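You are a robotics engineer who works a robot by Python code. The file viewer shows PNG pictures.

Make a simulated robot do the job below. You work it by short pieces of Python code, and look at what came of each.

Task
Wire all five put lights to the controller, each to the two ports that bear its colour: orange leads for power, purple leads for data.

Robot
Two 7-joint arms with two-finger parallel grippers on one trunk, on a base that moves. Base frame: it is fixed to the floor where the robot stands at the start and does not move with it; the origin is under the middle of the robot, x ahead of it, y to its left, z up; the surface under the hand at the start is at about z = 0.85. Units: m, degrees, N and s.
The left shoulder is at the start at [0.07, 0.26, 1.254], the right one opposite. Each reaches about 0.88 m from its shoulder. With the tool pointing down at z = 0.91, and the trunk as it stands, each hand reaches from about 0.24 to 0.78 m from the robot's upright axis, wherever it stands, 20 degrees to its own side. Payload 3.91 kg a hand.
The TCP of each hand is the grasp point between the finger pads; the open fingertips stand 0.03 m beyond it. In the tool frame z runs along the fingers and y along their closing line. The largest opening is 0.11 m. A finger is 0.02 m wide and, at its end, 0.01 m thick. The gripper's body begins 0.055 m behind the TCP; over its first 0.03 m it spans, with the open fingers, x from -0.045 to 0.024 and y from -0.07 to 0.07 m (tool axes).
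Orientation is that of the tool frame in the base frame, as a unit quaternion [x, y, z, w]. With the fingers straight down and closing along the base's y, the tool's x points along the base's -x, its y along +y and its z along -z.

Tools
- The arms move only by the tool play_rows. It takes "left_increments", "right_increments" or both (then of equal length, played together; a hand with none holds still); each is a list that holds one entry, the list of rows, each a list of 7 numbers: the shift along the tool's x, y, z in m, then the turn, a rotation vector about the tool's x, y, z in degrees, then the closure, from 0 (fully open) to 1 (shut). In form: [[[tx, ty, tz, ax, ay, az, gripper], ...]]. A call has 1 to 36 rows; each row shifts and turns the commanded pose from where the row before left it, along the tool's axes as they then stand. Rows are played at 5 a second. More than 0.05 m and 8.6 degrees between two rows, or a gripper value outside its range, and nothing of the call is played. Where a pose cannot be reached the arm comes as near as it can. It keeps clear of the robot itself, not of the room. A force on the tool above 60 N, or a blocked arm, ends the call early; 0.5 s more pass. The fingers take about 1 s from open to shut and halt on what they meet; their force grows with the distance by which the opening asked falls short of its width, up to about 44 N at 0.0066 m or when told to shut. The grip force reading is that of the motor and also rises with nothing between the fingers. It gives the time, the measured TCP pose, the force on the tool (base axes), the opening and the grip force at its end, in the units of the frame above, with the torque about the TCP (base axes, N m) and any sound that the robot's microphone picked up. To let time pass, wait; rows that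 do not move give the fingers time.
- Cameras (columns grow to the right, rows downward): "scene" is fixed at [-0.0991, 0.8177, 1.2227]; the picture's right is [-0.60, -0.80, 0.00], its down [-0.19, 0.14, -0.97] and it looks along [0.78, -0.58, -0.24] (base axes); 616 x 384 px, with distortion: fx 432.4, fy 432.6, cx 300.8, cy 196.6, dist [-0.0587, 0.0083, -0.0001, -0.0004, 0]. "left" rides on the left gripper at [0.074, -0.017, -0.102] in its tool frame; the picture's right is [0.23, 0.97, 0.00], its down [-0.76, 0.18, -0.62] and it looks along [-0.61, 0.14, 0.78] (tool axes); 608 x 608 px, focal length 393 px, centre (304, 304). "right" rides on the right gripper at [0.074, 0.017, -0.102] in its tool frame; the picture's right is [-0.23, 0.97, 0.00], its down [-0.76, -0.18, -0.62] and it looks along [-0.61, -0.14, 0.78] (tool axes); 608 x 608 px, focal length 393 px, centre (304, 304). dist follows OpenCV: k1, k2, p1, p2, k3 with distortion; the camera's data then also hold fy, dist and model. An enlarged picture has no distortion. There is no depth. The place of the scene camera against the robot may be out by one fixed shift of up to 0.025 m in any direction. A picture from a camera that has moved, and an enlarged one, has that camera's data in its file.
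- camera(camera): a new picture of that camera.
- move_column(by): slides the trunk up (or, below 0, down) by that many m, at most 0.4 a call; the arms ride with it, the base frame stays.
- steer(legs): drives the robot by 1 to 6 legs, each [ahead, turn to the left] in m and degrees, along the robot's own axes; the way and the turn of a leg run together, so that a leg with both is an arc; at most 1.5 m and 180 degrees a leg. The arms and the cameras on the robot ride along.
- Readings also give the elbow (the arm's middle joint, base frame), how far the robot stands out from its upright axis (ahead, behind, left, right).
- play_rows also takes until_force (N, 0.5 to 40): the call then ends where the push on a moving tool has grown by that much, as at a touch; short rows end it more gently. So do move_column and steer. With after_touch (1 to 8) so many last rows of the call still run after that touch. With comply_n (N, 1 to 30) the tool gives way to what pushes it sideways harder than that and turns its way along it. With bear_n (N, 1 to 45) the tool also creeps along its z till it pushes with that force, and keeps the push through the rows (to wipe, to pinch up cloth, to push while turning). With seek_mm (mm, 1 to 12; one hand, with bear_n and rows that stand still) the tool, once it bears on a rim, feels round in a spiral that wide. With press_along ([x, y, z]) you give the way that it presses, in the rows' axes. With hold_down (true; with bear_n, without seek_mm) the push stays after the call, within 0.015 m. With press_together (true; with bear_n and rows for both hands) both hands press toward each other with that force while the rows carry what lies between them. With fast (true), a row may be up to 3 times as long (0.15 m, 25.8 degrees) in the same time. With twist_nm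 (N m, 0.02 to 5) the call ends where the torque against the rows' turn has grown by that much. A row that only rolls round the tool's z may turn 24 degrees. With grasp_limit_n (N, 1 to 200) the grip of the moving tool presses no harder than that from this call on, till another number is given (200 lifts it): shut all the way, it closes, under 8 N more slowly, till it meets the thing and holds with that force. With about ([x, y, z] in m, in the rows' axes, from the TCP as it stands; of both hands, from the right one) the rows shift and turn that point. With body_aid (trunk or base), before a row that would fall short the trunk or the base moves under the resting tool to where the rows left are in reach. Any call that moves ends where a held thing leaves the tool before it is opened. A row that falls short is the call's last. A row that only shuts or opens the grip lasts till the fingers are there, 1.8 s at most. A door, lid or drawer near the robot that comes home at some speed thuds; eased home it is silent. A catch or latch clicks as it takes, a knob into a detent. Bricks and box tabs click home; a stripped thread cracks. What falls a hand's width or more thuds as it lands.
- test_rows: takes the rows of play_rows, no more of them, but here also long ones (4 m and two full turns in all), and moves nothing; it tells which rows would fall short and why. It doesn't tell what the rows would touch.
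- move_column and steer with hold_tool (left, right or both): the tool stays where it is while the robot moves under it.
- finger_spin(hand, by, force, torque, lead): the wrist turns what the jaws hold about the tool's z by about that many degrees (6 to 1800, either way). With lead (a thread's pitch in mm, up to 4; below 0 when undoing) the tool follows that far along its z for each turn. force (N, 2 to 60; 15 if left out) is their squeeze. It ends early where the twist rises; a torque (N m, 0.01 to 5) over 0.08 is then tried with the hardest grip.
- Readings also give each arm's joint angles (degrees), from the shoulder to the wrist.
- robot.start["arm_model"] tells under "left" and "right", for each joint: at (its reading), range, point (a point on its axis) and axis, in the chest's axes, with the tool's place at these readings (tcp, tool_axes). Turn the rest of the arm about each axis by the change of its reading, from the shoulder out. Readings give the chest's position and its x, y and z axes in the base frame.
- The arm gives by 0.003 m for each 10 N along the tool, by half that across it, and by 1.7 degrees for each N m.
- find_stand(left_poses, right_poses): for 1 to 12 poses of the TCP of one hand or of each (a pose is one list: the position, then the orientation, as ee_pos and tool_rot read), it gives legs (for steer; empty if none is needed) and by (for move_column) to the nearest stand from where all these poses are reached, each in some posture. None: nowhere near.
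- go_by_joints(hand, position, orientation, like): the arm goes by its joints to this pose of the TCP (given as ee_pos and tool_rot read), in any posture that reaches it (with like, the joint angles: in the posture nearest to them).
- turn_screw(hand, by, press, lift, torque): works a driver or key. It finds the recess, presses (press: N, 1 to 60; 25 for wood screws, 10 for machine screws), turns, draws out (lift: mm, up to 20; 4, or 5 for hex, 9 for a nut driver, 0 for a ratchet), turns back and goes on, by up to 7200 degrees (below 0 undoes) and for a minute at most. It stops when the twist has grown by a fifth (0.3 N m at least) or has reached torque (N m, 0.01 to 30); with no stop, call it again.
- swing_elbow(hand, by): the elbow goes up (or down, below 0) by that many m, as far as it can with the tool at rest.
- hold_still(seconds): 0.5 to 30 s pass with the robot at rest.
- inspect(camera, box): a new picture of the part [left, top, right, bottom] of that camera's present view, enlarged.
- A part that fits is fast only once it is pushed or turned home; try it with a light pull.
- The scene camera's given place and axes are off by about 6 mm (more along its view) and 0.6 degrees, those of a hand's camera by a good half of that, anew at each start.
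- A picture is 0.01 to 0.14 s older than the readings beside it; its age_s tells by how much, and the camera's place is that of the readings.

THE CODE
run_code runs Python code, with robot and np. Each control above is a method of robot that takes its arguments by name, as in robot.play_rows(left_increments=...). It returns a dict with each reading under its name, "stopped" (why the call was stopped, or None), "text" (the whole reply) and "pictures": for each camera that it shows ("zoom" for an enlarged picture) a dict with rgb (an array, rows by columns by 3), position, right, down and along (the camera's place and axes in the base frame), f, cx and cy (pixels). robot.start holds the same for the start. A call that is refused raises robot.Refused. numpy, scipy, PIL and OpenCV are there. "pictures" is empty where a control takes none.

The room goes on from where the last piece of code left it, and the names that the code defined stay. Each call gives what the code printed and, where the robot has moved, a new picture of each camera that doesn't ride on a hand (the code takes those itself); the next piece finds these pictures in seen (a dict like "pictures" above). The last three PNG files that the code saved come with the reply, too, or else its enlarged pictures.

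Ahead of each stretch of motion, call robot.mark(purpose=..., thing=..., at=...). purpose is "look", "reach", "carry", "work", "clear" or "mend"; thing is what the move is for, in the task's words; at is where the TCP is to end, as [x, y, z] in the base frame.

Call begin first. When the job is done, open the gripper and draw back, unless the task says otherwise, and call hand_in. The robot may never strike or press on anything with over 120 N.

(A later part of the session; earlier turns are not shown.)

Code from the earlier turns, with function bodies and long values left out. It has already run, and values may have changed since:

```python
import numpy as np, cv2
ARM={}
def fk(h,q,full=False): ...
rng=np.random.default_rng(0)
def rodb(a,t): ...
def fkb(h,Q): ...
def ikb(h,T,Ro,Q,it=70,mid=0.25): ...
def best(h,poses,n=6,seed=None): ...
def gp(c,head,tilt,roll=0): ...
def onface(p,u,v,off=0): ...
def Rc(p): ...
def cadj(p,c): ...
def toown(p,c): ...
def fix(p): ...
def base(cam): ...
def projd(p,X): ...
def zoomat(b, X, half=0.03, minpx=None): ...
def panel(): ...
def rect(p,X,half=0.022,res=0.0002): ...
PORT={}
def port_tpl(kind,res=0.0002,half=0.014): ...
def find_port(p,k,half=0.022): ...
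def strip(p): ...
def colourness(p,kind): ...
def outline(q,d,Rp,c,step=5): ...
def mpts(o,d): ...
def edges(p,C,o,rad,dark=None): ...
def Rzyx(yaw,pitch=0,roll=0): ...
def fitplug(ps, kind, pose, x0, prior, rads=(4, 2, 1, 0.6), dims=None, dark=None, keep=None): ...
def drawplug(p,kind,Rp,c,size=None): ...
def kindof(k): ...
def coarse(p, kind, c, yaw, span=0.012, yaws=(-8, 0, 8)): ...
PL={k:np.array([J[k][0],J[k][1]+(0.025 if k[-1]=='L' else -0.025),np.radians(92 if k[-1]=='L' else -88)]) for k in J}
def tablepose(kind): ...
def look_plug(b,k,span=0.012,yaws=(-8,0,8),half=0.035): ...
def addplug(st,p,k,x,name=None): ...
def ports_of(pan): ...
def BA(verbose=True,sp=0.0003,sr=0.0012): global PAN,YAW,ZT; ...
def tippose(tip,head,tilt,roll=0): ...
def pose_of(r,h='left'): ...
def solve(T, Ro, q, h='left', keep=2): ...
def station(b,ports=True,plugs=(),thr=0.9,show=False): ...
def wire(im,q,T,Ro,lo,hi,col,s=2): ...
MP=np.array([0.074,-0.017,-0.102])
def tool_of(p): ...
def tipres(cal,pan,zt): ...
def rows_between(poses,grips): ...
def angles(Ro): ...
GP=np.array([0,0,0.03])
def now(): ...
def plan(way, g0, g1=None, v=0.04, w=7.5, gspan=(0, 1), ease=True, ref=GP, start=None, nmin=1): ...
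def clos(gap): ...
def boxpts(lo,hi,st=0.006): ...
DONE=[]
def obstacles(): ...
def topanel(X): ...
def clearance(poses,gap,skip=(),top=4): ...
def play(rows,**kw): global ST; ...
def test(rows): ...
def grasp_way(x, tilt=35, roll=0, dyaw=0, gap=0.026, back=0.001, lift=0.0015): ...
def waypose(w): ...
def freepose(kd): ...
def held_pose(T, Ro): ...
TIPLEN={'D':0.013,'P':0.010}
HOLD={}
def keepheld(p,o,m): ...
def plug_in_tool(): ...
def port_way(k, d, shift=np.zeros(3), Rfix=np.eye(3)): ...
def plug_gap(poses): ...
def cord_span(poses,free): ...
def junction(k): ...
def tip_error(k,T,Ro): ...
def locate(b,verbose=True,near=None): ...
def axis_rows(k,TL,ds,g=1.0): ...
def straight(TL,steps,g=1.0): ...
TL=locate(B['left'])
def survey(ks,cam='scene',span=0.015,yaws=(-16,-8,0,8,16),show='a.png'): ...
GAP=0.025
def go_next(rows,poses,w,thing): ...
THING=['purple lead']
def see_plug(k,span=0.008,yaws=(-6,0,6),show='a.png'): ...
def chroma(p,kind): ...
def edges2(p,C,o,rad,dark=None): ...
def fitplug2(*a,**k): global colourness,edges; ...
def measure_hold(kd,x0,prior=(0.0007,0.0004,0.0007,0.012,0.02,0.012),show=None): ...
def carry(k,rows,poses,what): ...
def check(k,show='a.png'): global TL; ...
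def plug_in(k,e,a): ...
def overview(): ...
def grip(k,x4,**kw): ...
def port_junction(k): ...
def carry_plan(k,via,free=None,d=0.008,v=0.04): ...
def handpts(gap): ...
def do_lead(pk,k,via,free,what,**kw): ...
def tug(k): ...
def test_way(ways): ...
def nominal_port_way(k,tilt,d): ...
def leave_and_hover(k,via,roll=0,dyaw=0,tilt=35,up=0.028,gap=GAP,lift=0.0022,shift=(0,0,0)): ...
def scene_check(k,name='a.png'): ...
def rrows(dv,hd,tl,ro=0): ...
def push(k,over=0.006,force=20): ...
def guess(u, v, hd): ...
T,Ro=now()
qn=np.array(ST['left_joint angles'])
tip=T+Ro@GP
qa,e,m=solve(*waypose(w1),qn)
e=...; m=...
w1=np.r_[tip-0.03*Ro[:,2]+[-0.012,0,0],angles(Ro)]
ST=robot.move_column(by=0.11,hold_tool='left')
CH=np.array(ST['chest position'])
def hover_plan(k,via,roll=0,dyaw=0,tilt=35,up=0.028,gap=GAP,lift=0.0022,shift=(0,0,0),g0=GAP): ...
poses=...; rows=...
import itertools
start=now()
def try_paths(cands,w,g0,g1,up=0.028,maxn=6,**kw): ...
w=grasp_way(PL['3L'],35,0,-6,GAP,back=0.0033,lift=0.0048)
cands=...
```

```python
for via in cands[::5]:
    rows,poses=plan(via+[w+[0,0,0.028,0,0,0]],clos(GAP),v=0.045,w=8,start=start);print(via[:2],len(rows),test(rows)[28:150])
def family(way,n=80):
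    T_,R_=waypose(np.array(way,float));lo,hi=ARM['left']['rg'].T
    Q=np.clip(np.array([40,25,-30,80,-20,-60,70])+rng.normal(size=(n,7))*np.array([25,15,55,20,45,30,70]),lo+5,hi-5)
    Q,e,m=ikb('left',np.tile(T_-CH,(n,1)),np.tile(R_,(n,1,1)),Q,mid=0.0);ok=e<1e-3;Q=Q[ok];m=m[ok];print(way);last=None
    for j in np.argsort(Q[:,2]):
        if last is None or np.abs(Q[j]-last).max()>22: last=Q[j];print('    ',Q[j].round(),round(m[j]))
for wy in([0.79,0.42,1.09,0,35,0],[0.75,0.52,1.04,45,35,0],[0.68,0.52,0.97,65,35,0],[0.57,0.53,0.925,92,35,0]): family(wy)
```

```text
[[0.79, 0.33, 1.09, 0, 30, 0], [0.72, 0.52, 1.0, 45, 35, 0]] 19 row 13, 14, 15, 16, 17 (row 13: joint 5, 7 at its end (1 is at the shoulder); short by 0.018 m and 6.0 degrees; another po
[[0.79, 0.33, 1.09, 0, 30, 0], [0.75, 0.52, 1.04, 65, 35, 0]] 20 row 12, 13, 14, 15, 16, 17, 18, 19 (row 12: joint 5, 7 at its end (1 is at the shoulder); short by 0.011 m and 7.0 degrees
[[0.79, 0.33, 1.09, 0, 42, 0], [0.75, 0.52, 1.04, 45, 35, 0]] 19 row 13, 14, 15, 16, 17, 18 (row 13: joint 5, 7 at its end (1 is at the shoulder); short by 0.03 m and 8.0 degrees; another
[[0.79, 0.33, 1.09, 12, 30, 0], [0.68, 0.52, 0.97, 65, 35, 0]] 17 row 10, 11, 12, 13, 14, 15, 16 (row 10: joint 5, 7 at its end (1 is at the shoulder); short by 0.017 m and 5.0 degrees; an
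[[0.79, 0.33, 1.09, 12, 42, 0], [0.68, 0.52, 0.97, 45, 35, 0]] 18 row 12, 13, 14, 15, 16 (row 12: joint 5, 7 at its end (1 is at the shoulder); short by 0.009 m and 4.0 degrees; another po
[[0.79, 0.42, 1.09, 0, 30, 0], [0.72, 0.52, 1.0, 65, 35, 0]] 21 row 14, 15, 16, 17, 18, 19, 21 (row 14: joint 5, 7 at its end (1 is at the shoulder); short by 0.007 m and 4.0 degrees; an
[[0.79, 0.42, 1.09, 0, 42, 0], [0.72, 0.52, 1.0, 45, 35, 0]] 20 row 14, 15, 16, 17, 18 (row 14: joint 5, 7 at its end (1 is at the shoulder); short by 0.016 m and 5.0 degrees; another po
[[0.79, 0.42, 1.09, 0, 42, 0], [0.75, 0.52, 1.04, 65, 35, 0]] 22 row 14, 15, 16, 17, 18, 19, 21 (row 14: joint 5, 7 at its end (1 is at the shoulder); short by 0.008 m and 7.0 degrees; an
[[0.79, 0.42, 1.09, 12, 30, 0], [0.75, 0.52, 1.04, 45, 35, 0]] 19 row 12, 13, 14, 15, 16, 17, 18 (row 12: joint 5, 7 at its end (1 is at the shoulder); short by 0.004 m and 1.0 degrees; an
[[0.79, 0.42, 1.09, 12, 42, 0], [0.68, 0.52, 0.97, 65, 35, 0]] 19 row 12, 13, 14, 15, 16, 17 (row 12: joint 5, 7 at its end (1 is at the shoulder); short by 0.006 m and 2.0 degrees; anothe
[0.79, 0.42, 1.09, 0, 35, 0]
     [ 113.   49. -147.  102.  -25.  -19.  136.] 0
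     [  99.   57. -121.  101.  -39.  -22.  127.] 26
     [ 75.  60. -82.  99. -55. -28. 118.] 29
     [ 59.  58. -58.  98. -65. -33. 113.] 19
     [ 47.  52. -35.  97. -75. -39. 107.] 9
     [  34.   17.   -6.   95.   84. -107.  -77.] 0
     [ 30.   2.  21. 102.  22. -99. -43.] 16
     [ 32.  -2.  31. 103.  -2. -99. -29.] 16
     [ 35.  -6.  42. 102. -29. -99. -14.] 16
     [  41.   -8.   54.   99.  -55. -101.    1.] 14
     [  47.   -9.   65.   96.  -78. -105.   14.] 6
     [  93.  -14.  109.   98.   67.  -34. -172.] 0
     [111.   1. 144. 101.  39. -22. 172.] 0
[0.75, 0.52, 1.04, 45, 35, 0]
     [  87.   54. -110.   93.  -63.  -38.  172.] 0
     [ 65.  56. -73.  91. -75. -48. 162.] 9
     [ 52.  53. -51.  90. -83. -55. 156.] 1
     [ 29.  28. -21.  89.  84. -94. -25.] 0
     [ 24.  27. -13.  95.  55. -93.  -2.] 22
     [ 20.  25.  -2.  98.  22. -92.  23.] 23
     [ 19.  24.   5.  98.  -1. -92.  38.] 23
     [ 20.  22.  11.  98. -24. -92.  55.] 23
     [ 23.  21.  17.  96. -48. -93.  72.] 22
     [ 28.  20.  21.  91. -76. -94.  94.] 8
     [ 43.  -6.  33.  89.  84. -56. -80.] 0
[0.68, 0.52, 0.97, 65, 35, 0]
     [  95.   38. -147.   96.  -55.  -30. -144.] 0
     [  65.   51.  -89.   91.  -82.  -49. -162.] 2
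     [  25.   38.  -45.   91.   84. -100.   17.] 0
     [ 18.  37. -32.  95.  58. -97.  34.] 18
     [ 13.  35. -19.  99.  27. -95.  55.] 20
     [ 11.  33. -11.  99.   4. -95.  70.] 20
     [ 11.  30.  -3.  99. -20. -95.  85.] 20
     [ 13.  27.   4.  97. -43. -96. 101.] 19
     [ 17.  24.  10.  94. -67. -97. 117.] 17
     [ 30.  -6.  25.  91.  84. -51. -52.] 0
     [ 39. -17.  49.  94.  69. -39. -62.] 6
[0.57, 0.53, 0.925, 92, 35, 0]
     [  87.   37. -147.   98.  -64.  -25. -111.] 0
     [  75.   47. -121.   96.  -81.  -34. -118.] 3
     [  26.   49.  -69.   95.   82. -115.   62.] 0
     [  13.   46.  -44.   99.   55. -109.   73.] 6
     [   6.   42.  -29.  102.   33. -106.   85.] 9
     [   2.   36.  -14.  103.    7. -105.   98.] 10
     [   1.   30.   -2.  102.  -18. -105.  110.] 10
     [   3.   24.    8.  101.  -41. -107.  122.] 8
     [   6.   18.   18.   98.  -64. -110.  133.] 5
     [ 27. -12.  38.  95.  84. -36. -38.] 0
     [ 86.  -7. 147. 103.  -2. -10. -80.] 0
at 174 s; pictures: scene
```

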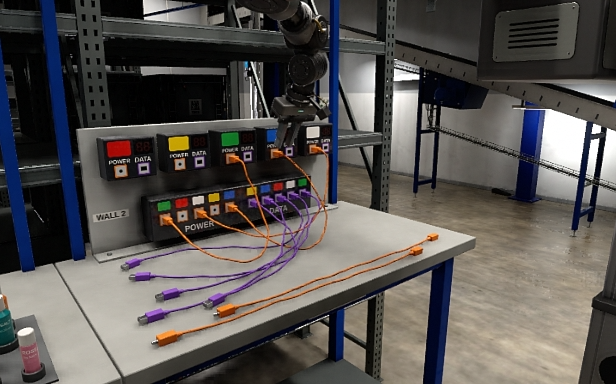

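```python
def jpath(qa,qb,n=9,gap=GAP,show=True):
    ps=[]
    for s in np.linspace(0,1,25):
        t,r=fk('left',qa+(qb-qa)*s);ps.append((t+CH,r))
    if show:
        for t,r in ps[::3]: print('    ',(t+r@GP).round(3),angles(r).round(),'cam',(t+r@MP).round(2))
    print('  clearance',clearance(ps[1:],gap,top=3));return ps
qn=np.array(ST['left_joint angles']);tgt=np.array([0.556,0.52,0.925,96,35,0.])
for q3 in(-8,8):
    qb,e,m=solve(*waypose(tgt),[2,30,q3,102,-18,-105,110]);print('target',qb.round(),e,m)
    print(' from here');jpath(qn,qb)
    qa,e,m=solve(*waypose(np.array([0.76,0.33,1.10,0,35,0.])),[90,55,-105,105,-50,-25,130]);print(' from',qa.round(),m);jpath(qa,qb)
```

```text
target [   1.   33.   -8.  104.   -6. -108.  108.] 3.408052457287339e-11 6.580728402966756
 from here
     [0.831 0.176 1.073] [ 2. 28.  0.] cam [0.7  0.16 1.15]
     [0.829 0.113 1.054] [  0.  33. -11.] cam [0.69 0.11 1.13]
     [0.832 0.088 1.051] [  4.  38. -20.] cam [0.69 0.08 1.11]
     [0.837 0.105 1.047] [ 13.  41. -26.] cam [0.7  0.08 1.1 ]
     [0.835 0.161 1.032] [ 28.  40. -29.] cam [0.7  0.1  1.09]
     [0.81  0.246 1.005] [ 45.  37. -27.] cam [0.7  0.16 1.07]
     [0.755 0.343 0.97 ] [ 63.  35. -21.] cam [0.69 0.23 1.04]
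     [0.668 0.439 0.94 ] [ 80.  34. -11.] cam [0.65 0.31 1.01]
     [0.556 0.52  0.925] [96. 35.  0.] cam [0.59 0.39 0.99]
  clearance [('finger', 'lPblue', -6.3, 12), ('shank', 'lPblue', 11.5, 12), ('finger', 'lPwhite', 15.2, 6)]
 from [  91.   52. -105.  112.  -56.  -34.  143.] 27.525138009424488
     [0.76 0.33 1.1 ] [ 0. 35.  0.] cam [0.62 0.31 1.17]
     [0.79  0.279 1.104] [ 0. 43. -6.] cam [0.65 0.27 1.15]
     [0.811 0.252 1.109] [  4.  50. -12.] cam [0.66 0.23 1.14]
     [0.823 0.254 1.108] [ 13.  53. -18.] cam [0.68 0.21 1.13]
     [0.821 0.284 1.095] [ 25.  53. -22.] cam [0.69 0.21 1.12]
     [0.799 0.336 1.064] [ 41.  49. -23.] cam [0.69 0.24 1.1 ]
     [0.75  0.401 1.019] [ 60.  43. -20.] cam [0.68 0.28 1.07]
     [0.668 0.466 0.969] [ 78.  37. -12.] cam [0.64 0.33 1.03]
     [0.556 0.52  0.925] [96. 35.  0.] cam [0.59 0.39 0.99]
  clearance [('finger', 'lPgreen', 18.6, 14), ('finger', 'light2', 32.1, 10), ('finger', 'light3', 46.2, 8)]
target [   2.   23.    8.  103.  -38. -110.  123.] 5.807556982135473e-10 4.850529689133381
 from here
     [0.831 0.176 1.073] [ 2. 28.  0.] cam [0.7  0.16 1.15]
     [0.826 0.108 1.061] [  1.  33. -10.] cam [0.69 0.1  1.13]
     [0.827 0.076 1.063] [  4.  36. -19.] cam [0.69 0.07 1.13]
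     [0.832 0.086 1.065] [ 13.  38. -25.] cam [0.69 0.06 1.12]
     [0.833 0.136 1.054] [ 27.  37. -29.] cam [0.7  0.09 1.12]
     [0.816 0.218 1.026] [ 44.  34. -28.] cam [0.71 0.14 1.09]
     [0.767 0.32  0.986] [ 62.  31. -22.] cam [0.69 0.21 1.06]
     [0.679 0.425 0.947] [ 79.  31. -12.] cam [0.66 0.3  1.02]
     [0.556 0.52  0.925] [96. 35.  0.] cam [0.59 0.39 0.99]
  clearance [('finger', 'lPblue', -5.5, 13), ('finger', 'lPwhite', 14.9, 7), ('shank', 'lPblue', 22.4, 13)]
 from [  91.   52. -105.  112.  -56.  -34.  143.] 27.525138009424488
     [0.76 0.33 1.1 ] [ 0. 35.  0.] cam [0.62 0.31 1.17]
     [0.792 0.276 1.111] [ 0. 43. -5.] cam [0.65 0.26 1.16]
     [0.815 0.243 1.122] [  4.  50. -11.] cam [0.67 0.22 1.15]
     [0.828 0.238 1.127] [ 12.  53. -17.] cam [0.68 0.2  1.15]
     [0.83  0.265 1.117] [ 24.  52. -23.] cam [0.7  0.2  1.14]
     [0.812 0.317 1.086] [ 40.  48. -24.] cam [0.7  0.22 1.12]
     [0.764 0.385 1.037] [ 59.  41. -21.] cam [0.69 0.26 1.09]
     [0.68  0.457 0.978] [ 78.  36. -13.] cam [0.65 0.32 1.04]
     [0.556 0.52  0.925] [96. 35.  0.] cam [0.59 0.39 0.99]
  clearance [('finger', 'lPgreen', 23.0, 15), ('finger', 'light2', 28.1, 12), ('finger', 'light3', 39.5, 9)]
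at 174 s; pictures: none, as the robot has not moved
```

```python
cands=[[[0.80,y1,1.10,h1,t1,r1],[x2,0.48,z2,h2,t2,r2],[0.60,0.53,0.94,90,35,0]] for y1,(h1,r1),t1,(x2,z2),(h2,r2),t2 in itertools.product([0.32],[(20,0),(20,-15),(35,-20)],[42,55],[(0.78,1.04),(0.74,0.99)],[(55,0),(70,0),(60,-20),(75,-15)],[38,52])]
good=try_paths(cands,w,clos(GAP),clos(GAP),maxn=15)
```

```text
35 of 96
(17, [[0.8, 0.32, 1.1, 20, 42, -15], [0.74, 0.48, 0.99, 55, 52, 0], [0.6, 0.53, 0.94, 90, 35, 0]])
(18, [[0.8, 0.32, 1.1, 20, 42, 0], [0.78, 0.48, 1.04, 60, 52, -20], [0.6, 0.53, 0.94, 90, 35, 0]])
(18, [[0.8, 0.32, 1.1, 20, 42, 0], [0.74, 0.48, 0.99, 60, 52, -20], [0.6, 0.53, 0.94, 90, 35, 0]])
(18, [[0.8, 0.32, 1.1, 20, 42, -15], [0.78, 0.48, 1.04, 60, 52, -20], [0.6, 0.53, 0.94, 90, 35, 0]])
(18, [[0.8, 0.32, 1.1, 20, 42, -15], [0.74, 0.48, 0.99, 60, 52, -20], [0.6, 0.53, 0.94, 90, 35, 0]])
(18, [[0.8, 0.32, 1.1, 20, 55, -15], [0.74, 0.48, 0.99, 55, 52, 0], [0.6, 0.53, 0.94, 90, 35, 0]])
(19, [[0.8, 0.32, 1.1, 20, 55, 0], [0.78, 0.48, 1.04, 60, 52, -20], [0.6, 0.53, 0.94, 90, 35, 0]])
(19, [[0.8, 0.32, 1.1, 20, 55, 0], [0.74, 0.48, 0.99, 60, 38, -20], [0.6, 0.53, 0.94, 90, 35, 0]])
(19, [[0.8, 0.32, 1.1, 20, 55, 0], [0.74, 0.48, 0.99, 60, 52, -20], [0.6, 0.53, 0.94, 90, 35, 0]])
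(19, [[0.8, 0.32, 1.1, 20, 55, -15], [0.78, 0.48, 1.04, 55, 52, 0], [0.6, 0.53, 0.94, 90, 35, 0]])
(19, [[0.8, 0.32, 1.1, 20, 55, -15], [0.78, 0.48, 1.04, 60, 52, -20], [0.6, 0.53, 0.94, 90, 35, 0]])
(19, [[0.8, 0.32, 1.1, 20, 55, -15], [0.74, 0.48, 0.99, 70, 38, 0], [0.6, 0.53, 0.94, 90, 35, 0]])
(19, [[0.8, 0.32, 1.1, 20, 55, -15], [0.74, 0.48, 0.99, 70, 52, 0], [0.6, 0.53, 0.94, 90, 35, 0]])
(19, [[0.8, 0.32, 1.1, 20, 55, -15], [0.74, 0.48, 0.99, 60, 52, -20], [0.6, 0.53, 0.94, 90, 35, 0]])
(19, [[0.8, 0.32, 1.1, 20, 55, -15], [0.74, 0.48, 0.99, 75, 38, -15], [0.6, 0.53, 0.94, 90, 35, 0]])
at 174 s; pictures: scene
```

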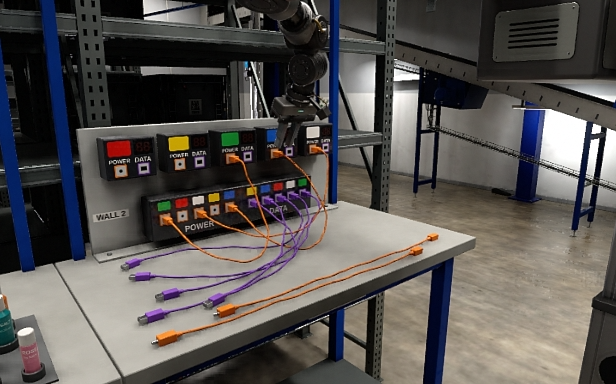

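```python
from scipy.spatial import cKDTree
def cordpts(skip=()):
    n,t,Z=panel();out=[]
    for k in DONE:
        if k in skip: continue
        c=np.array([(-0.01,0),(-0.038,0),(-0.08,-0.012),(-0.12,-0.05),(-0.16,-0.12),(-0.20,-0.19)] if k[0]=='l' else [(-0.01,0),(-0.038,0),(-0.08,-0.01),(-0.13,-0.045)])
        s=np.linspace(0,len(c)-1,30);a=np.interp(s,range(len(c)),c[:,0]);b=np.interp(s,range(len(c)),c[:,1]);out.append(PORT[k]+a[:,None]*n+b[:,None]*Z)
    return np.vstack(out)
def cord_clear(poses,gap=GAP,skip=()):
    tr=cKDTree(cordpts(skip));H=np.vstack(list(handpts(gap).values()))[::3];d=[tr.query(H@R_.T+T_)[0].min() for T_,R_ in poses];return round(min(d)*1000),int(np.argmin(d))
res_=[]
for n_,via in good[:15]:
    rows,poses=plan(via+[w+[0,0,0.028,0,0,0]],clos(GAP),v=0.045,w=8,start=start);res_.append((n_,via,cord_clear(poses[2:]),clearance(poses[2:],GAP,skip=('table',),top=1)));print(res_[-1])
```

```text
(17, [[0.8, 0.32, 1.1, 20, 42, -15], [0.74, 0.48, 0.99, 55, 52, 0], [0.6, 0.53, 0.94, 90, 35, 0]], (52, 1), [('finger', 'light3', 37.7, 0)])
(18, [[0.8, 0.32, 1.1, 20, 42, 0], [0.78, 0.48, 1.04, 60, 52, -20], [0.6, 0.53, 0.94, 90, 35, 0]], (52, 2), [('finger', 'light2', 42.7, 0)])
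(18, [[0.8, 0.32, 1.1, 20, 42, 0], [0.74, 0.48, 0.99, 60, 52, -20], [0.6, 0.53, 0.94, 90, 35, 0]], (51, 3), [('finger', 'light3', 39.8, 0)])
(18, [[0.8, 0.32, 1.1, 20, 42, -15], [0.78, 0.48, 1.04, 60, 52, -20], [0.6, 0.53, 0.94, 90, 35, 0]], (52, 1), [('finger', 'light3', 41.9, 0)])
(18, [[0.8, 0.32, 1.1, 20, 42, -15], [0.74, 0.48, 0.99, 60, 52, -20], [0.6, 0.53, 0.94, 90, 35, 0]], (52, 1), [('finger', 'light3', 38.7, 0)])
(18, [[0.8, 0.32, 1.1, 20, 55, -15], [0.74, 0.48, 0.99, 55, 52, 0], [0.6, 0.53, 0.94, 90, 35, 0]], (39, 0), [('finger', 'lPblue', 29.7, 0)])
(19, [[0.8, 0.32, 1.1, 20, 55, 0], [0.78, 0.48, 1.04, 60, 52, -20], [0.6, 0.53, 0.94, 90, 35, 0]], (40, 0), [('finger', 'lPblue', 29.8, 0)])
(19, [[0.8, 0.32, 1.1, 20, 55, 0], [0.74, 0.48, 0.99, 60, 38, -20], [0.6, 0.53, 0.94, 90, 35, 0]], (39, 0), [('finger', 'lPblue', 28.6, 0)])
(19, [[0.8, 0.32, 1.1, 20, 55, 0], [0.74, 0.48, 0.99, 60, 52, -20], [0.6, 0.53, 0.94, 90, 35, 0]], (41, 0), [('finger', 'lPblue', 30.1, 0)])
(19, [[0.8, 0.32, 1.1, 20, 55, -15], [0.78, 0.48, 1.04, 55, 52, 0], [0.6, 0.53, 0.94, 90, 35, 0]], (37, 0), [('finger', 'lPblue', 28.6, 0)])
(19, [[0.8, 0.32, 1.1, 20, 55, -15], [0.78, 0.48, 1.04, 60, 52, -20], [0.6, 0.53, 0.94, 90, 35, 0]], (39, 0), [('finger', 'lPblue', 29.3, 0)])
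(19, [[0.8, 0.32, 1.1, 20, 55, -15], [0.74, 0.48, 0.99, 70, 38, 0], [0.6, 0.53, 0.94, 90, 35, 0]], (38, 0), [('finger', 'lPblue', 28.3, 0)])
(19, [[0.8, 0.32, 1.1, 20, 55, -15], [0.74, 0.48, 0.99, 70, 52, 0], [0.6, 0.53, 0.94, 90, 35, 0]], (29, 10), [('finger', 'lPblue', 28.9, 0)])
(19, [[0.8, 0.32, 1.1, 20, 55, -15], [0.74, 0.48, 0.99, 60, 52, -20], [0.6, 0.53, 0.94, 90, 35, 0]], (40, 0), [('finger', 'lPblue', 29.9, 0)])
(19, [[0.8, 0.32, 1.1, 20, 55, -15], [0.74, 0.48, 0.99, 75, 38, -15], [0.6, 0.53, 0.94, 90, 35, 0]], (39, 0), [('finger', 'lPblue', 28.9, 0)])
at 174 s; pictures: none, as the robot has not moved
```

```python
rows,poses,w=hover_plan('3L',res_[0][1],dyaw=-6,lift=0.0048)
play(rows);print(ST['left_elbow'],ST['chest position'])
x4,inf=see_plug('3L')
```

```text
17 [('finger', 'light3', 37.7, 0), ('finger', 'light2', 39.9, 0), ('finger', 'lPblue', 42.0, 0)] every row is in reach
t 178.6 stop None tip [0.546  0.5243 0.8867] [100.4  35.   -0.2] F [-0.1, 1.1, -0.2] gap 0.0249 0.1 q [   4.   22.   10.   94.  -56. -108.  142.] ee-cam [ 0.4  0.6 -1.9]
  | left joints allow a turn about the tool's z of: [100.0, -100.0]
[0.2794, 0.4057, 1.0693] [0.1631, -0.0005, 1.415]
3L [0.5443 0.5239] 106.2 dz -1.0 off [-2.2  2.1] 1.0 0.023
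at 179 s; pictures: scene, a.png
```

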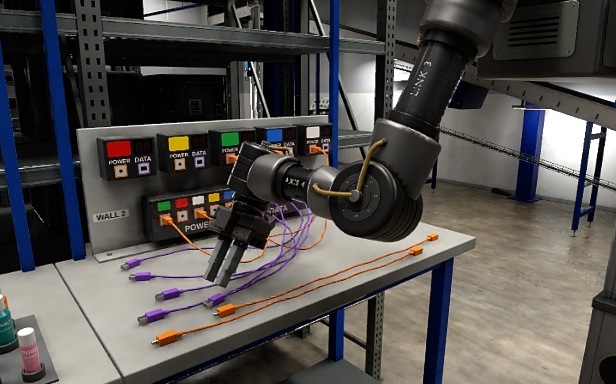

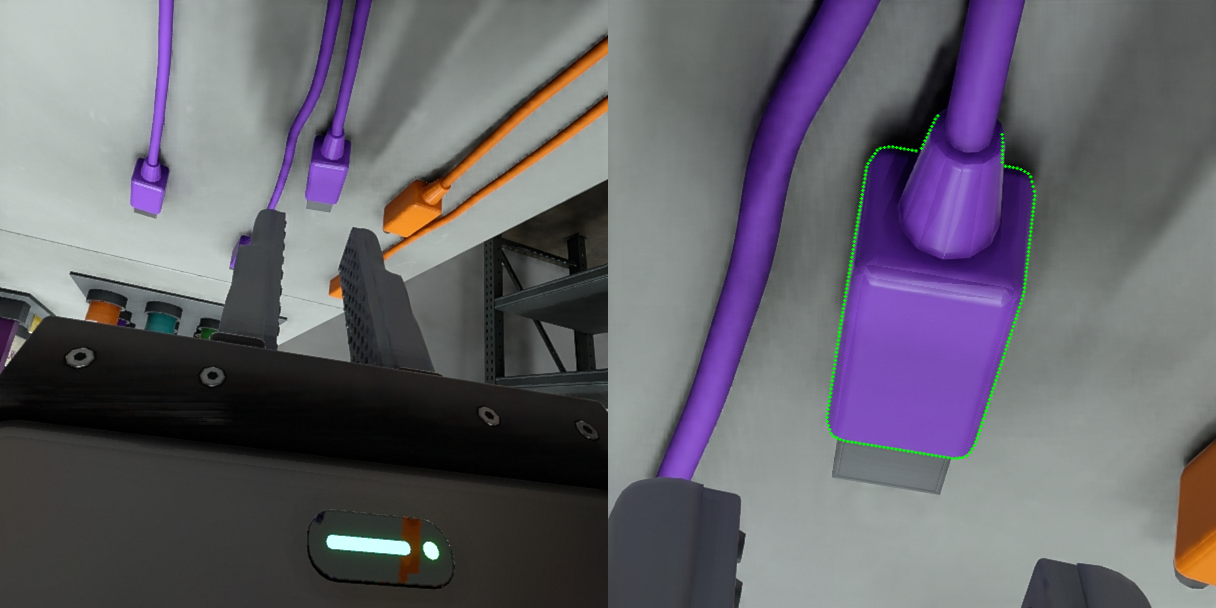

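```python
grip('3L',x4,dyaw=-4,lift=0.004)
def carry_try(k,cands,free=None,maxn=5):
    we=port_way(k,0.008);n,t,Z=panel();st=now();good=[]
    tail=[waypose(port_way(k,d)) for d in(0.0,-0.01,-0.0185)]
    for via in cands:
        rows,poses=plan(via+[np.r_[we[:3]-0.024*n+[0,0,0.001],we[3:]],we],1,v=0.04,w=8,start=st)
        t_=test((rows+rows_between([poses[-1]]+tail,[1]*3))[:36])
        if t_=='every row is in reach': good.append((len(rows),via,cord_clear(poses[2:-3],0.015),cord_span(poses,port_junction(free) if free in PORT else junction(free)),clearance(poses[2:],0.015,skip=('table',),top=1)))
    good.sort(key=lambda g:g[0]);print(len(good),'of',len(cands),t_[:150])
    for g in good[:maxn]: print(g)
    return good
cands=[[[0.552,0.505,0.90,90,35,0],[x1,y1,z1,h1,35,0],[0.735,0.275,1.055,6,35,0]] for (x1,y1,z1),h1 in itertools.product([(0.60,0.39,1.0),(0.62,0.40,0.98),(0.58,0.36,0.97)],[30,45])]
good=carry_try('lDgreen',cands,'cDgreen')
```

```text
t 180.5 stop None tip [0.5444 0.527  0.8598] [102.   35.   -0.1] F [0.2, -0.5, 0.4] gap 0.0136 43.3 q [   4.   26.    3.   88.  -54. -102.  149.] ee-cam [0.4 0.6 0.3]
  | left joints allow a turn about the tool's z of: [130.0, -110.0]
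elbow [0.2881, 0.4269, 1.0772]
expect [ 4.2158  0.2    31.3878]
hold [ 5.17  0.32 32.1 ] [ 0.18 -0.29 -0.21] 0.65 0.042 [0.35 0.16 0.71]
6 of 6 every row is in reach
(17, [[0.552, 0.505, 0.9, 90, 35, 0], [0.6, 0.39, 1.0, 45, 35, 0], [0.735, 0.275, 1.055, 6, 35, 0]], (42, 12), 0.503, [('finger', 'light2', 22.6, 15)])
(17, [[0.552, 0.505, 0.9, 90, 35, 0], [0.62, 0.4, 0.98, 45, 35, 0], [0.735, 0.275, 1.055, 6, 35, 0]], (42, 12), 0.503, [('finger', 'light2', 22.6, 15)])
(17, [[0.552, 0.505, 0.9, 90, 35, 0], [0.58, 0.36, 0.97, 45, 35, 0], [0.735, 0.275, 1.055, 6, 35, 0]], (43, 12), 0.503, [('finger', 'light2', 22.6, 15)])
(18, [[0.552, 0.505, 0.9, 90, 35, 0], [0.6, 0.39, 1.0, 30, 35, 0], [0.735, 0.275, 1.055, 6, 35, 0]], (43, 13), 0.503, [('finger', 'light2', 22.6, 16)])
(18, [[0.552, 0.505, 0.9, 90, 35, 0], [0.62, 0.4, 0.98, 30, 35, 0], [0.735, 0.275, 1.055, 6, 35, 0]], (43, 13), 0.503, [('finger', 'light2', 22.6, 16)])
at 181 s; pictures: scene, a.png
```

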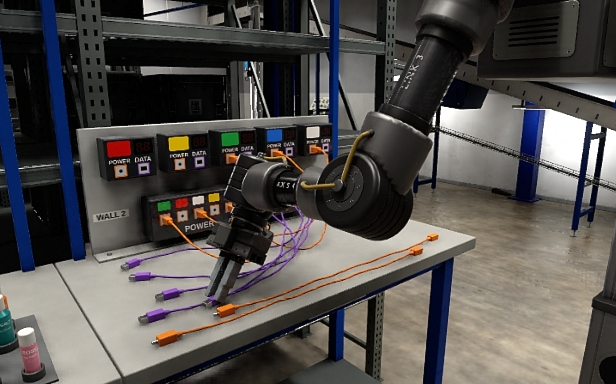

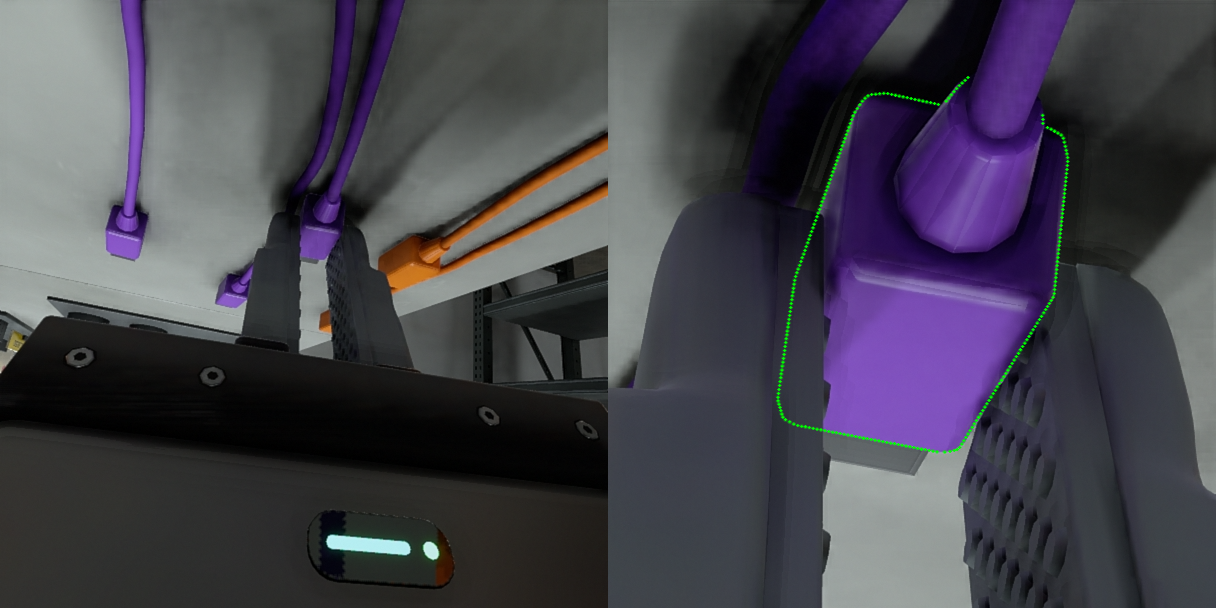

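```python
rows,poses=carry_plan('lDgreen',good[0][1],'cDgreen')
e,a=carry('lDgreen',rows,poses,'purple lead, data port of the green light');overview()
```

```text
17 [('finger', 'light2', 22.6, 17), ('finger', 'lPgreen', 24.2, 17), ('shank', 'lPgreen', 30.8, 17), ('shank', 'light2', 39.7, 17)] tip gap 8.0 span 0.503 every row is in reach
t 184.4 stop None tip [0.8391 0.2616 1.0495] [ 1.5 34.6  0.4] F [-0.5, 0.5, -0.1] gap 0.0136 44.1 q [ 31.   3.   5.  91. -45. -86.  41.] ee-cam [ 0.2 -0.2  0.7]
  | left joints allow a turn about the tool's z of: [300.0, -250.0]
hold [ 5.28  0.33 31.89] [ 0.71 -0.19 -0.25] 0.63 0.023 [0.23 0.11 0.47]
locate {'cPwhite': (39, 0.09), 'cPyellow': (76, 0.05), 'cPblue': (24, 0.06), 'cDyellow': (45, 0.04), 'cDblue': (45, 0.06), 'cDred': (25, 0.17), 'lDyellow': (76, 0.02), 'lPgreen': (25, 0.02), 'lDgreen': (19, 0.04), 'lPblue': (40, 0.04)} dT [ 0.08  0.8  -0.79] dR [-0.   -0.02  0.03] band -0.04
tip against port [-6.24  0.85 -3.72] [0.17 0.2  0.5 ]
b (385, 616, 3) 724.4 361.4 79.0
at 184 s; pictures: scene, a.png, r.png, b.png
```

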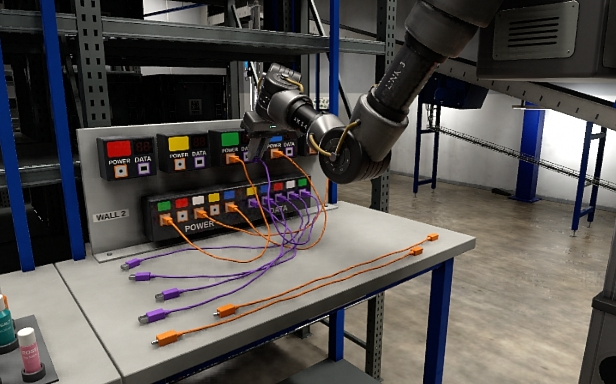

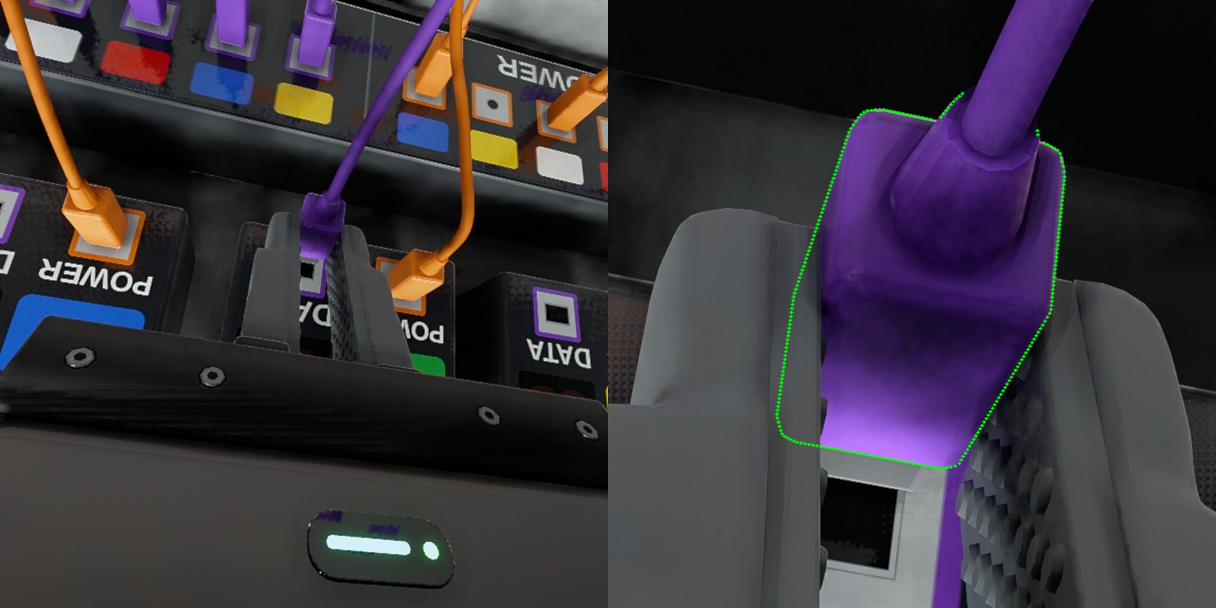

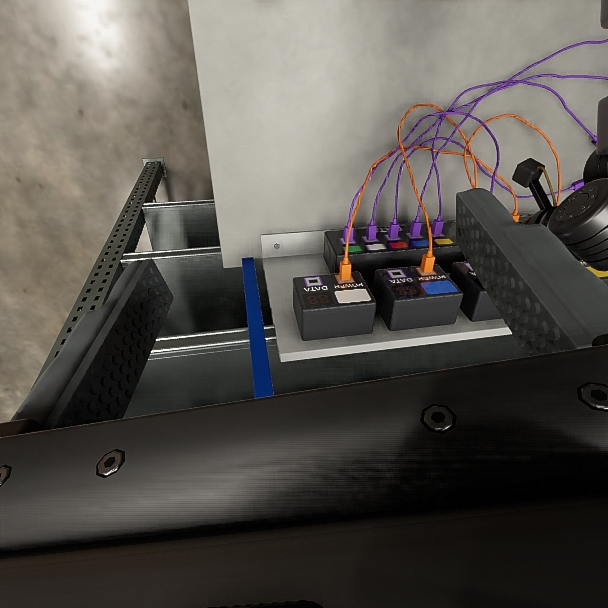

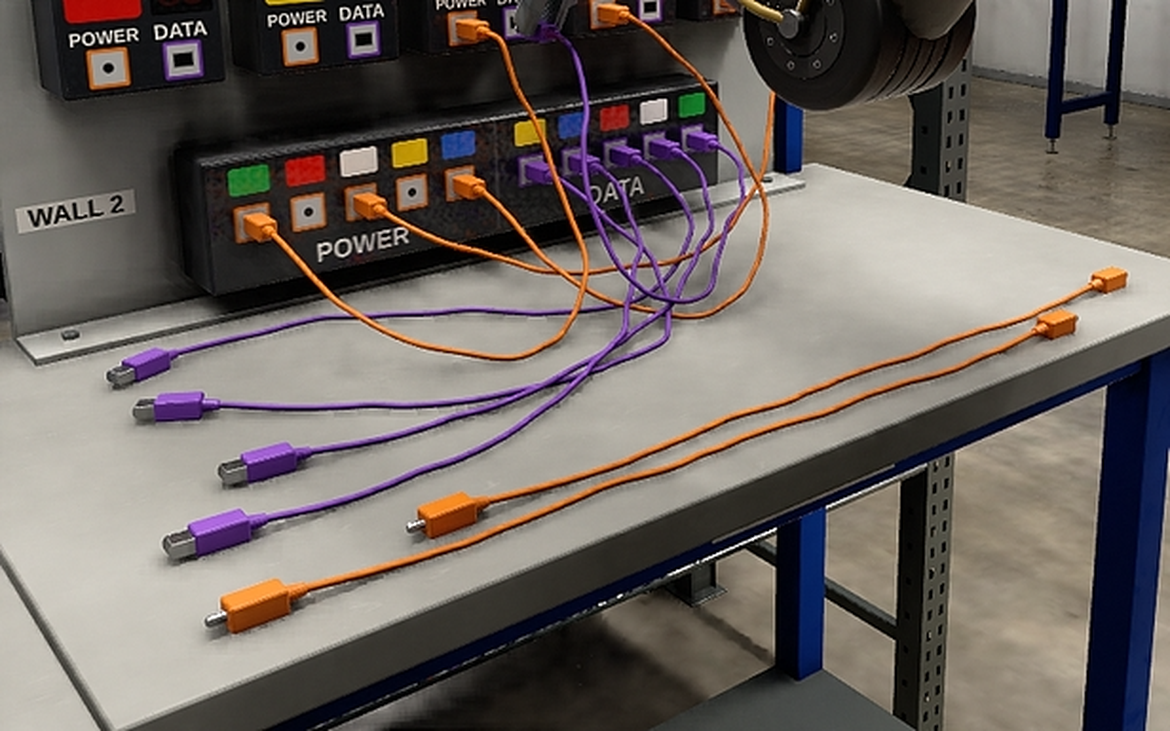

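```python
e,a=check('lDgreen')
```

```text
hold [ 5.3   0.32 31.85] [ 0.71 -0.2  -0.23] 0.62 0.024 [0.21 0.1  0.43]
locate {'cPwhite': (39, 0.09), 'cPyellow': (76, 0.06), 'cPblue': (24, 0.06), 'cDyellow': (45, 0.04), 'cDblue': (43, 0.06), 'cDred': (25, 0.18), 'lDyellow': (76, 0.02), 'lPgreen': (25, 0.02), 'lDgreen': (19, 0.04), 'lPblue': (40, 0.04)} dT [ 0.08  0.8  -0.79] dR [-0.   -0.02  0.03] band -0.04
tip against port [-6.28  0.83 -3.7 ] [0.19 0.19 0.49]
at 184 s; pictures: a.png
```

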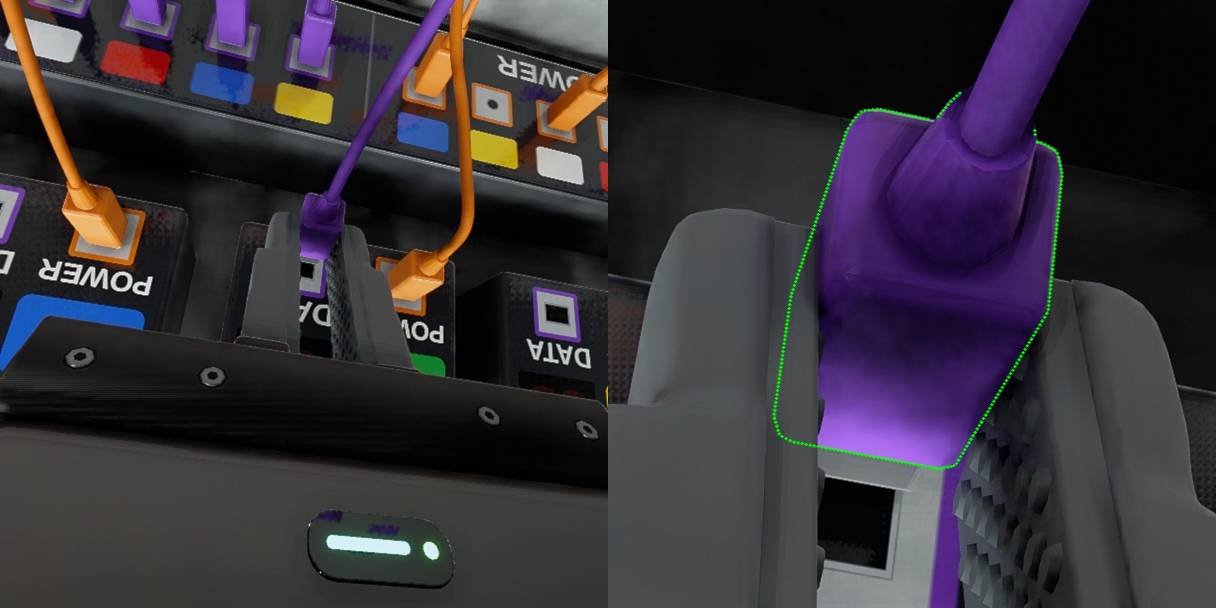

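```python
print(ST['text']); print(GP, HOLD); print(now()[0], TL[0], waypose(port_way('lDgreen',0.008))[0])
scene_check('lDgreen')
```

```text
clock: 184.4
left_ee_pos: [0.8223, 0.2608, 1.0735]
left_tool_rot: [-0.011, 0.954, 0.006, 0.299]
left_force: [-0.5, 0.5, -0.1]
left_torque: [0.0, -0.01, -0.02]
left_finger_gap: 0.0136
left_finger_force: 44.1
left_joint angles: [30.6, 3.2, 4.9, 91.4, -44.9, -86.4, 41.1]
left_elbow: [0.4506, 0.2866, 1.1049]
right_ee_pos: [0.6213, -0.1022, 1.4527]
right_tool_rot: [-0.131, 0.987, 0.088, -0.013]
right_force: [0.5, 0.3, -0.7]
right_torque: [-0.02, 0.02, 0.01]
right_finger_gap: 0.1101
right_finger_force: 0.0
right_joint angles: [140.3, 18.9, -108.5, 99.9, -68.3, 50.4, 161.7]
right_elbow: [0.4758, -0.3515, 1.6912]
left joints allow a turn about the tool's z of: [300.0, -250.0]
trunk travel left (down, up): [-0.924, 0.016]
robot x, y, heading: [0.1603, 0.0027, 0.1]
stands out: [0.686, 0.284, 0.36, 0.423]
chest position: [0.1625, 0.0007, 1.4142]
chest axes: [[1.0, 0.0035, -0.0002], [-0.0035, 1.0, -0.0001], [0.0002, 0.0001, 1.0]]
[0.   0.   0.03] {'kd': 'D', 'x': array([ 0.0053,  0.0003,  0.0319,  0.0123, -0.0035, -0.0041])}
[0.822  0.261  1.0742] [0.8221 0.2618 1.0734] [0.8203 0.2614 1.0769]
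scene says (right, up) [0.52 0.13] 15 0.044
at 184 s; pictures: a.png
```

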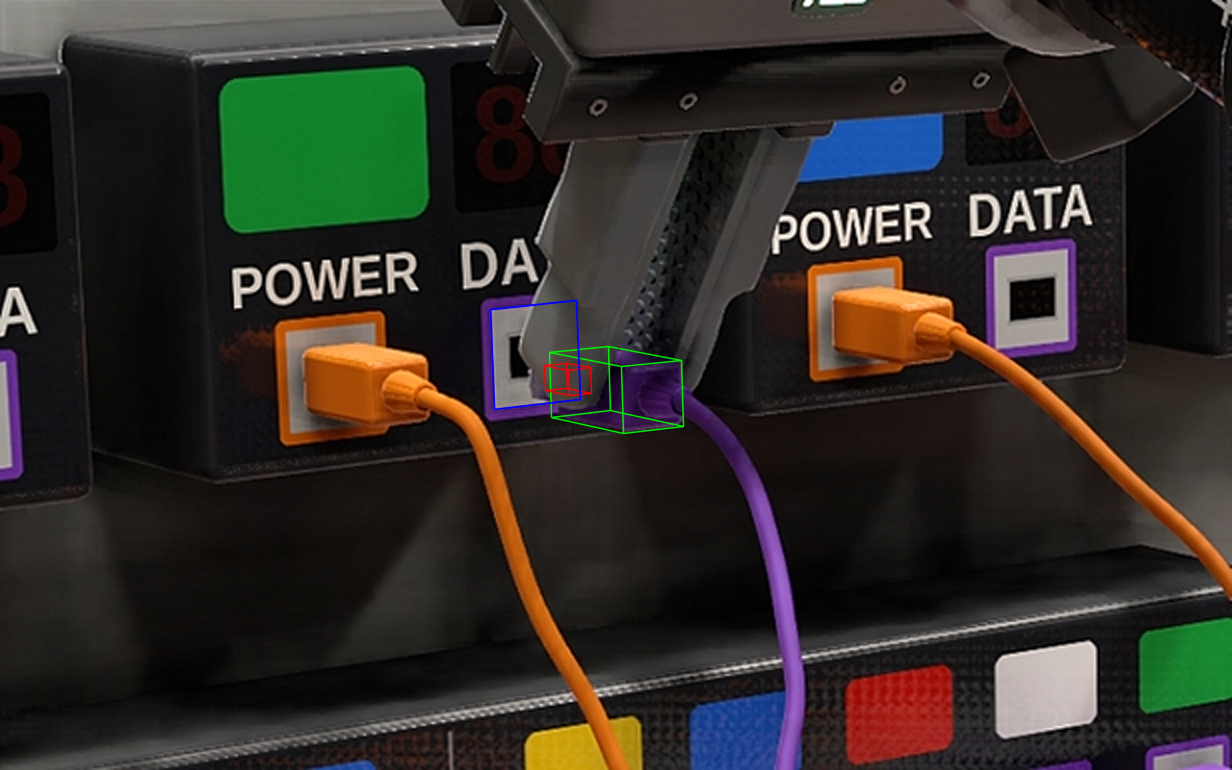

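```python
k='lDgreen'
rows,poses=axis_rows(k,TL,[0.0045,0.0035])
robot.mark(purpose='work',thing=THING[0],at=waypose(port_way(k,-TIPLEN['D']))[0].tolist())
play(rows);e,a=check(k)
if np.abs(e[1:]).max()<0.0015 and e[0]<-0.0015:
    e,a=push(k);print('snap' in ST['text'])
    if 'snap' in ST['text'] and e[0]>TIPLEN['D']-0.0012: ok=tug(k)
print(DONE)
```

```text
t 185.1 stop None tip [0.8421 0.2605 1.0544] [ 1.  34.7  0.3] F [0.1, 0.0, -0.5] gap 0.0136 44.2 q [ 31.   3.   6.  91. -45. -87.  40.] ee-cam [1.  1.  1.2]
  | left joints allow a turn about the tool's z of: [300.0, -260.0]
hold [ 5.3   0.31 31.86] [ 0.6  -0.19 -0.19] 0.65 0.019 [0.21 0.1  0.44]
locate {'cPwhite': (39, 0.06), 'cPyellow': (76, 0.04), 'cPblue': (25, 0.04), 'cDyellow': (44, 0.07), 'cDblue': (42, 0.03), 'lDyellow': (76, 0.03), 'lPgreen': (31, 0.04), 'lDgreen': (9, 0.03), 'lPblue': (40, 0.02)} dT [-0.49  0.9  -1.56] dR [0.08 0.07 0.01] band -0.04
tip against port [-3.82 -0.55  0.47] [ 0.17  0.13 -0.1 ]
t 187.9 stop None tip [0.8592 0.261  1.0527] [ 1.  34.1 -0.3] F [-10.5, -1.7, -1.3] gap 0.0136 43.9 q [ 34.   4.   4.  86. -44. -85.  40.] ee-cam [ 0.6  0.9 -0.1]
  | left joints allow a turn about the tool's z of: [330.0, -250.0]
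  | heard: snap
hold [ 5.3   0.33 31.9 ] [ 0.52 -0.17 -0.13] 0.66 0.019 [0.21 0.1  0.43]
locate {'cPwhite': (33, 0.05), 'cPyellow': (50, 0.05), 'cPblue': (24, 0.04), 'cDyellow': (45, 0.07), 'lDyellow': (38, 0.01), 'lPgreen': (40, 0.03), 'lDgreen': (11, 0.05), 'lPblue': (40, 0.03)} dT [-0.68  1.79 -0.25] dR [ 0.08  0.02 -0.01] band -0.05
tip against port [13.11  0.31 -0.2 ] [-0.39  0.79 -0.17]
True
t 188.8 stop None tip [0.8588 0.2623 1.0531] [ 1.2 35.2  0.1] F [4.4, 1.6, -0.2] gap 0.0136 43.7 q [ 33.   5.   3.  88. -43. -84.  41.] ee-cam [ 1.2 -0.9 -0.6]
  | left joints allow a turn about the tool's z of: [330.0, -250.0]
hold [ 5.28  0.34 31.93] [ 0.46 -0.23 -0.1 ] 0.65 0.027 [0.22 0.1  0.44]
locate {'cPwhite': (33, 0.06), 'cPyellow': (50, 0.04), 'cPblue': (20, 0.06), 'cDyellow': (28, 0.12), 'lDyellow': (38, 0.04), 'lPgreen': (41, 0.03), 'lDgreen': (11, 0.06), 'lPblue': (40, 0.02)} dT [-0.43  0.36 -1.  ] dR [ 0.02  0.09 -0.03] band -0.06
tip against port [13.08  0.24 -0.08] [ 0.02 -0.38 -0.1 ]
pull 4.4 N; depth 13.1 -> 13.1 holds
['cDred', 'cPblue', 'cPwhite', 'cPgreen', 'lPgreen', 'cDyellow', 'cDwhite', 'cDblue', 'cDgreen', 'lPwhite', 'lPblue', 'lDgreen']
at 189 s; pictures: scene, a.png
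```

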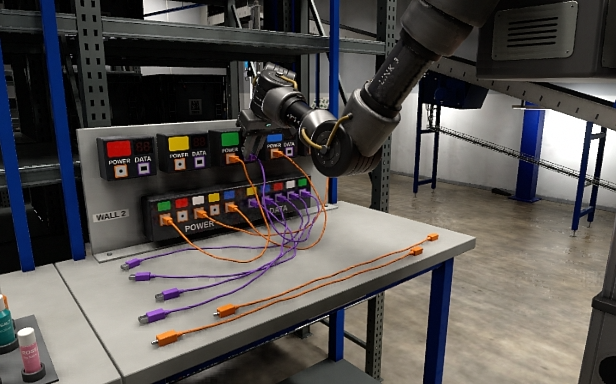

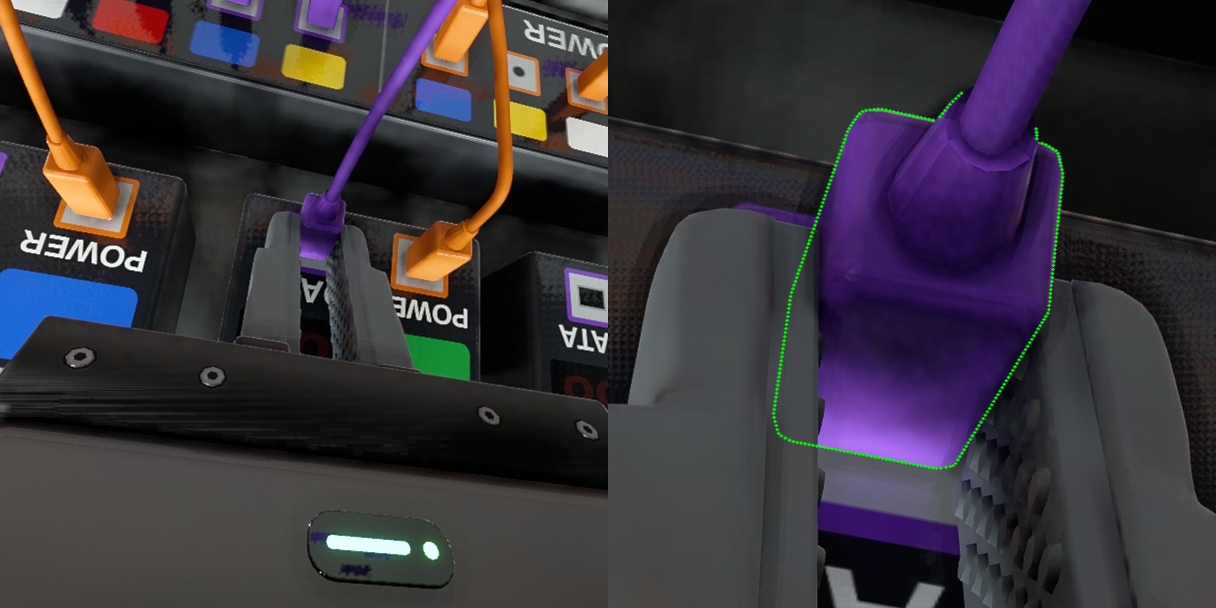

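```python
overview()
print({k:(np.round(v[:2],4),np.degrees(v[2]).round(1)) for k,v in PL.items()})
```

```text
b (385, 616, 3) 724.4 361.4 79.0
{'1R': (array([0.4818, 0.0536]), np.float64(-89.7)), '2R': (array([ 0.5183, -0.0565]), np.float64(-88.2)), '3R': (array([ 0.5656, -0.0973]), np.float64(-88.1)), '4R': (array([ 0.5929, -0.0026]), np.float64(-85.6)), '5R': (array([0.6391, 0.025 ]), np.float64(-83.9)), '7R': (array([ 0.7415, -0.0324]), np.float64(-87.5)), '9R': (array([0.8003, 0.0377]), np.float64(-88.4)), '1L': (array([0.4781, 0.6377]), np.float64(90.3)), '2L': (array([0.5   , 0.5276]), np.float64(91.8)), '3L': (array([0.5466, 0.5217]), np.float64(106.5)), '5L': (array([0.5561, 0.6293]), np.float64(89.8)), '4L': (array([0.6168, 0.5794]), np.float64(87.4)), '6L': (array([0.6665, 0.6408]), np.float64(93.3)), '7L': (array([0.7251, 0.5956]), np.float64(60.3)), '8L': (array([0.7495, 0.4817]), np.float64(92.1)), '6R': (array([0.7007, 0.0243]), np.float64(-94.1)), '9L': (array([0.7796, 0.648 ]), np.float64(91.8)), '10L': (array([0.8071, 0.5918]), np.float64(112.6)), '10R': (array([ 0.8109, -0.0079]), np.float64(-96.9)), '8R': (array([ 0.7693, -0.1299]), np.float64(-96.0))}
at 189 s; pictures: r.png, b.png
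```

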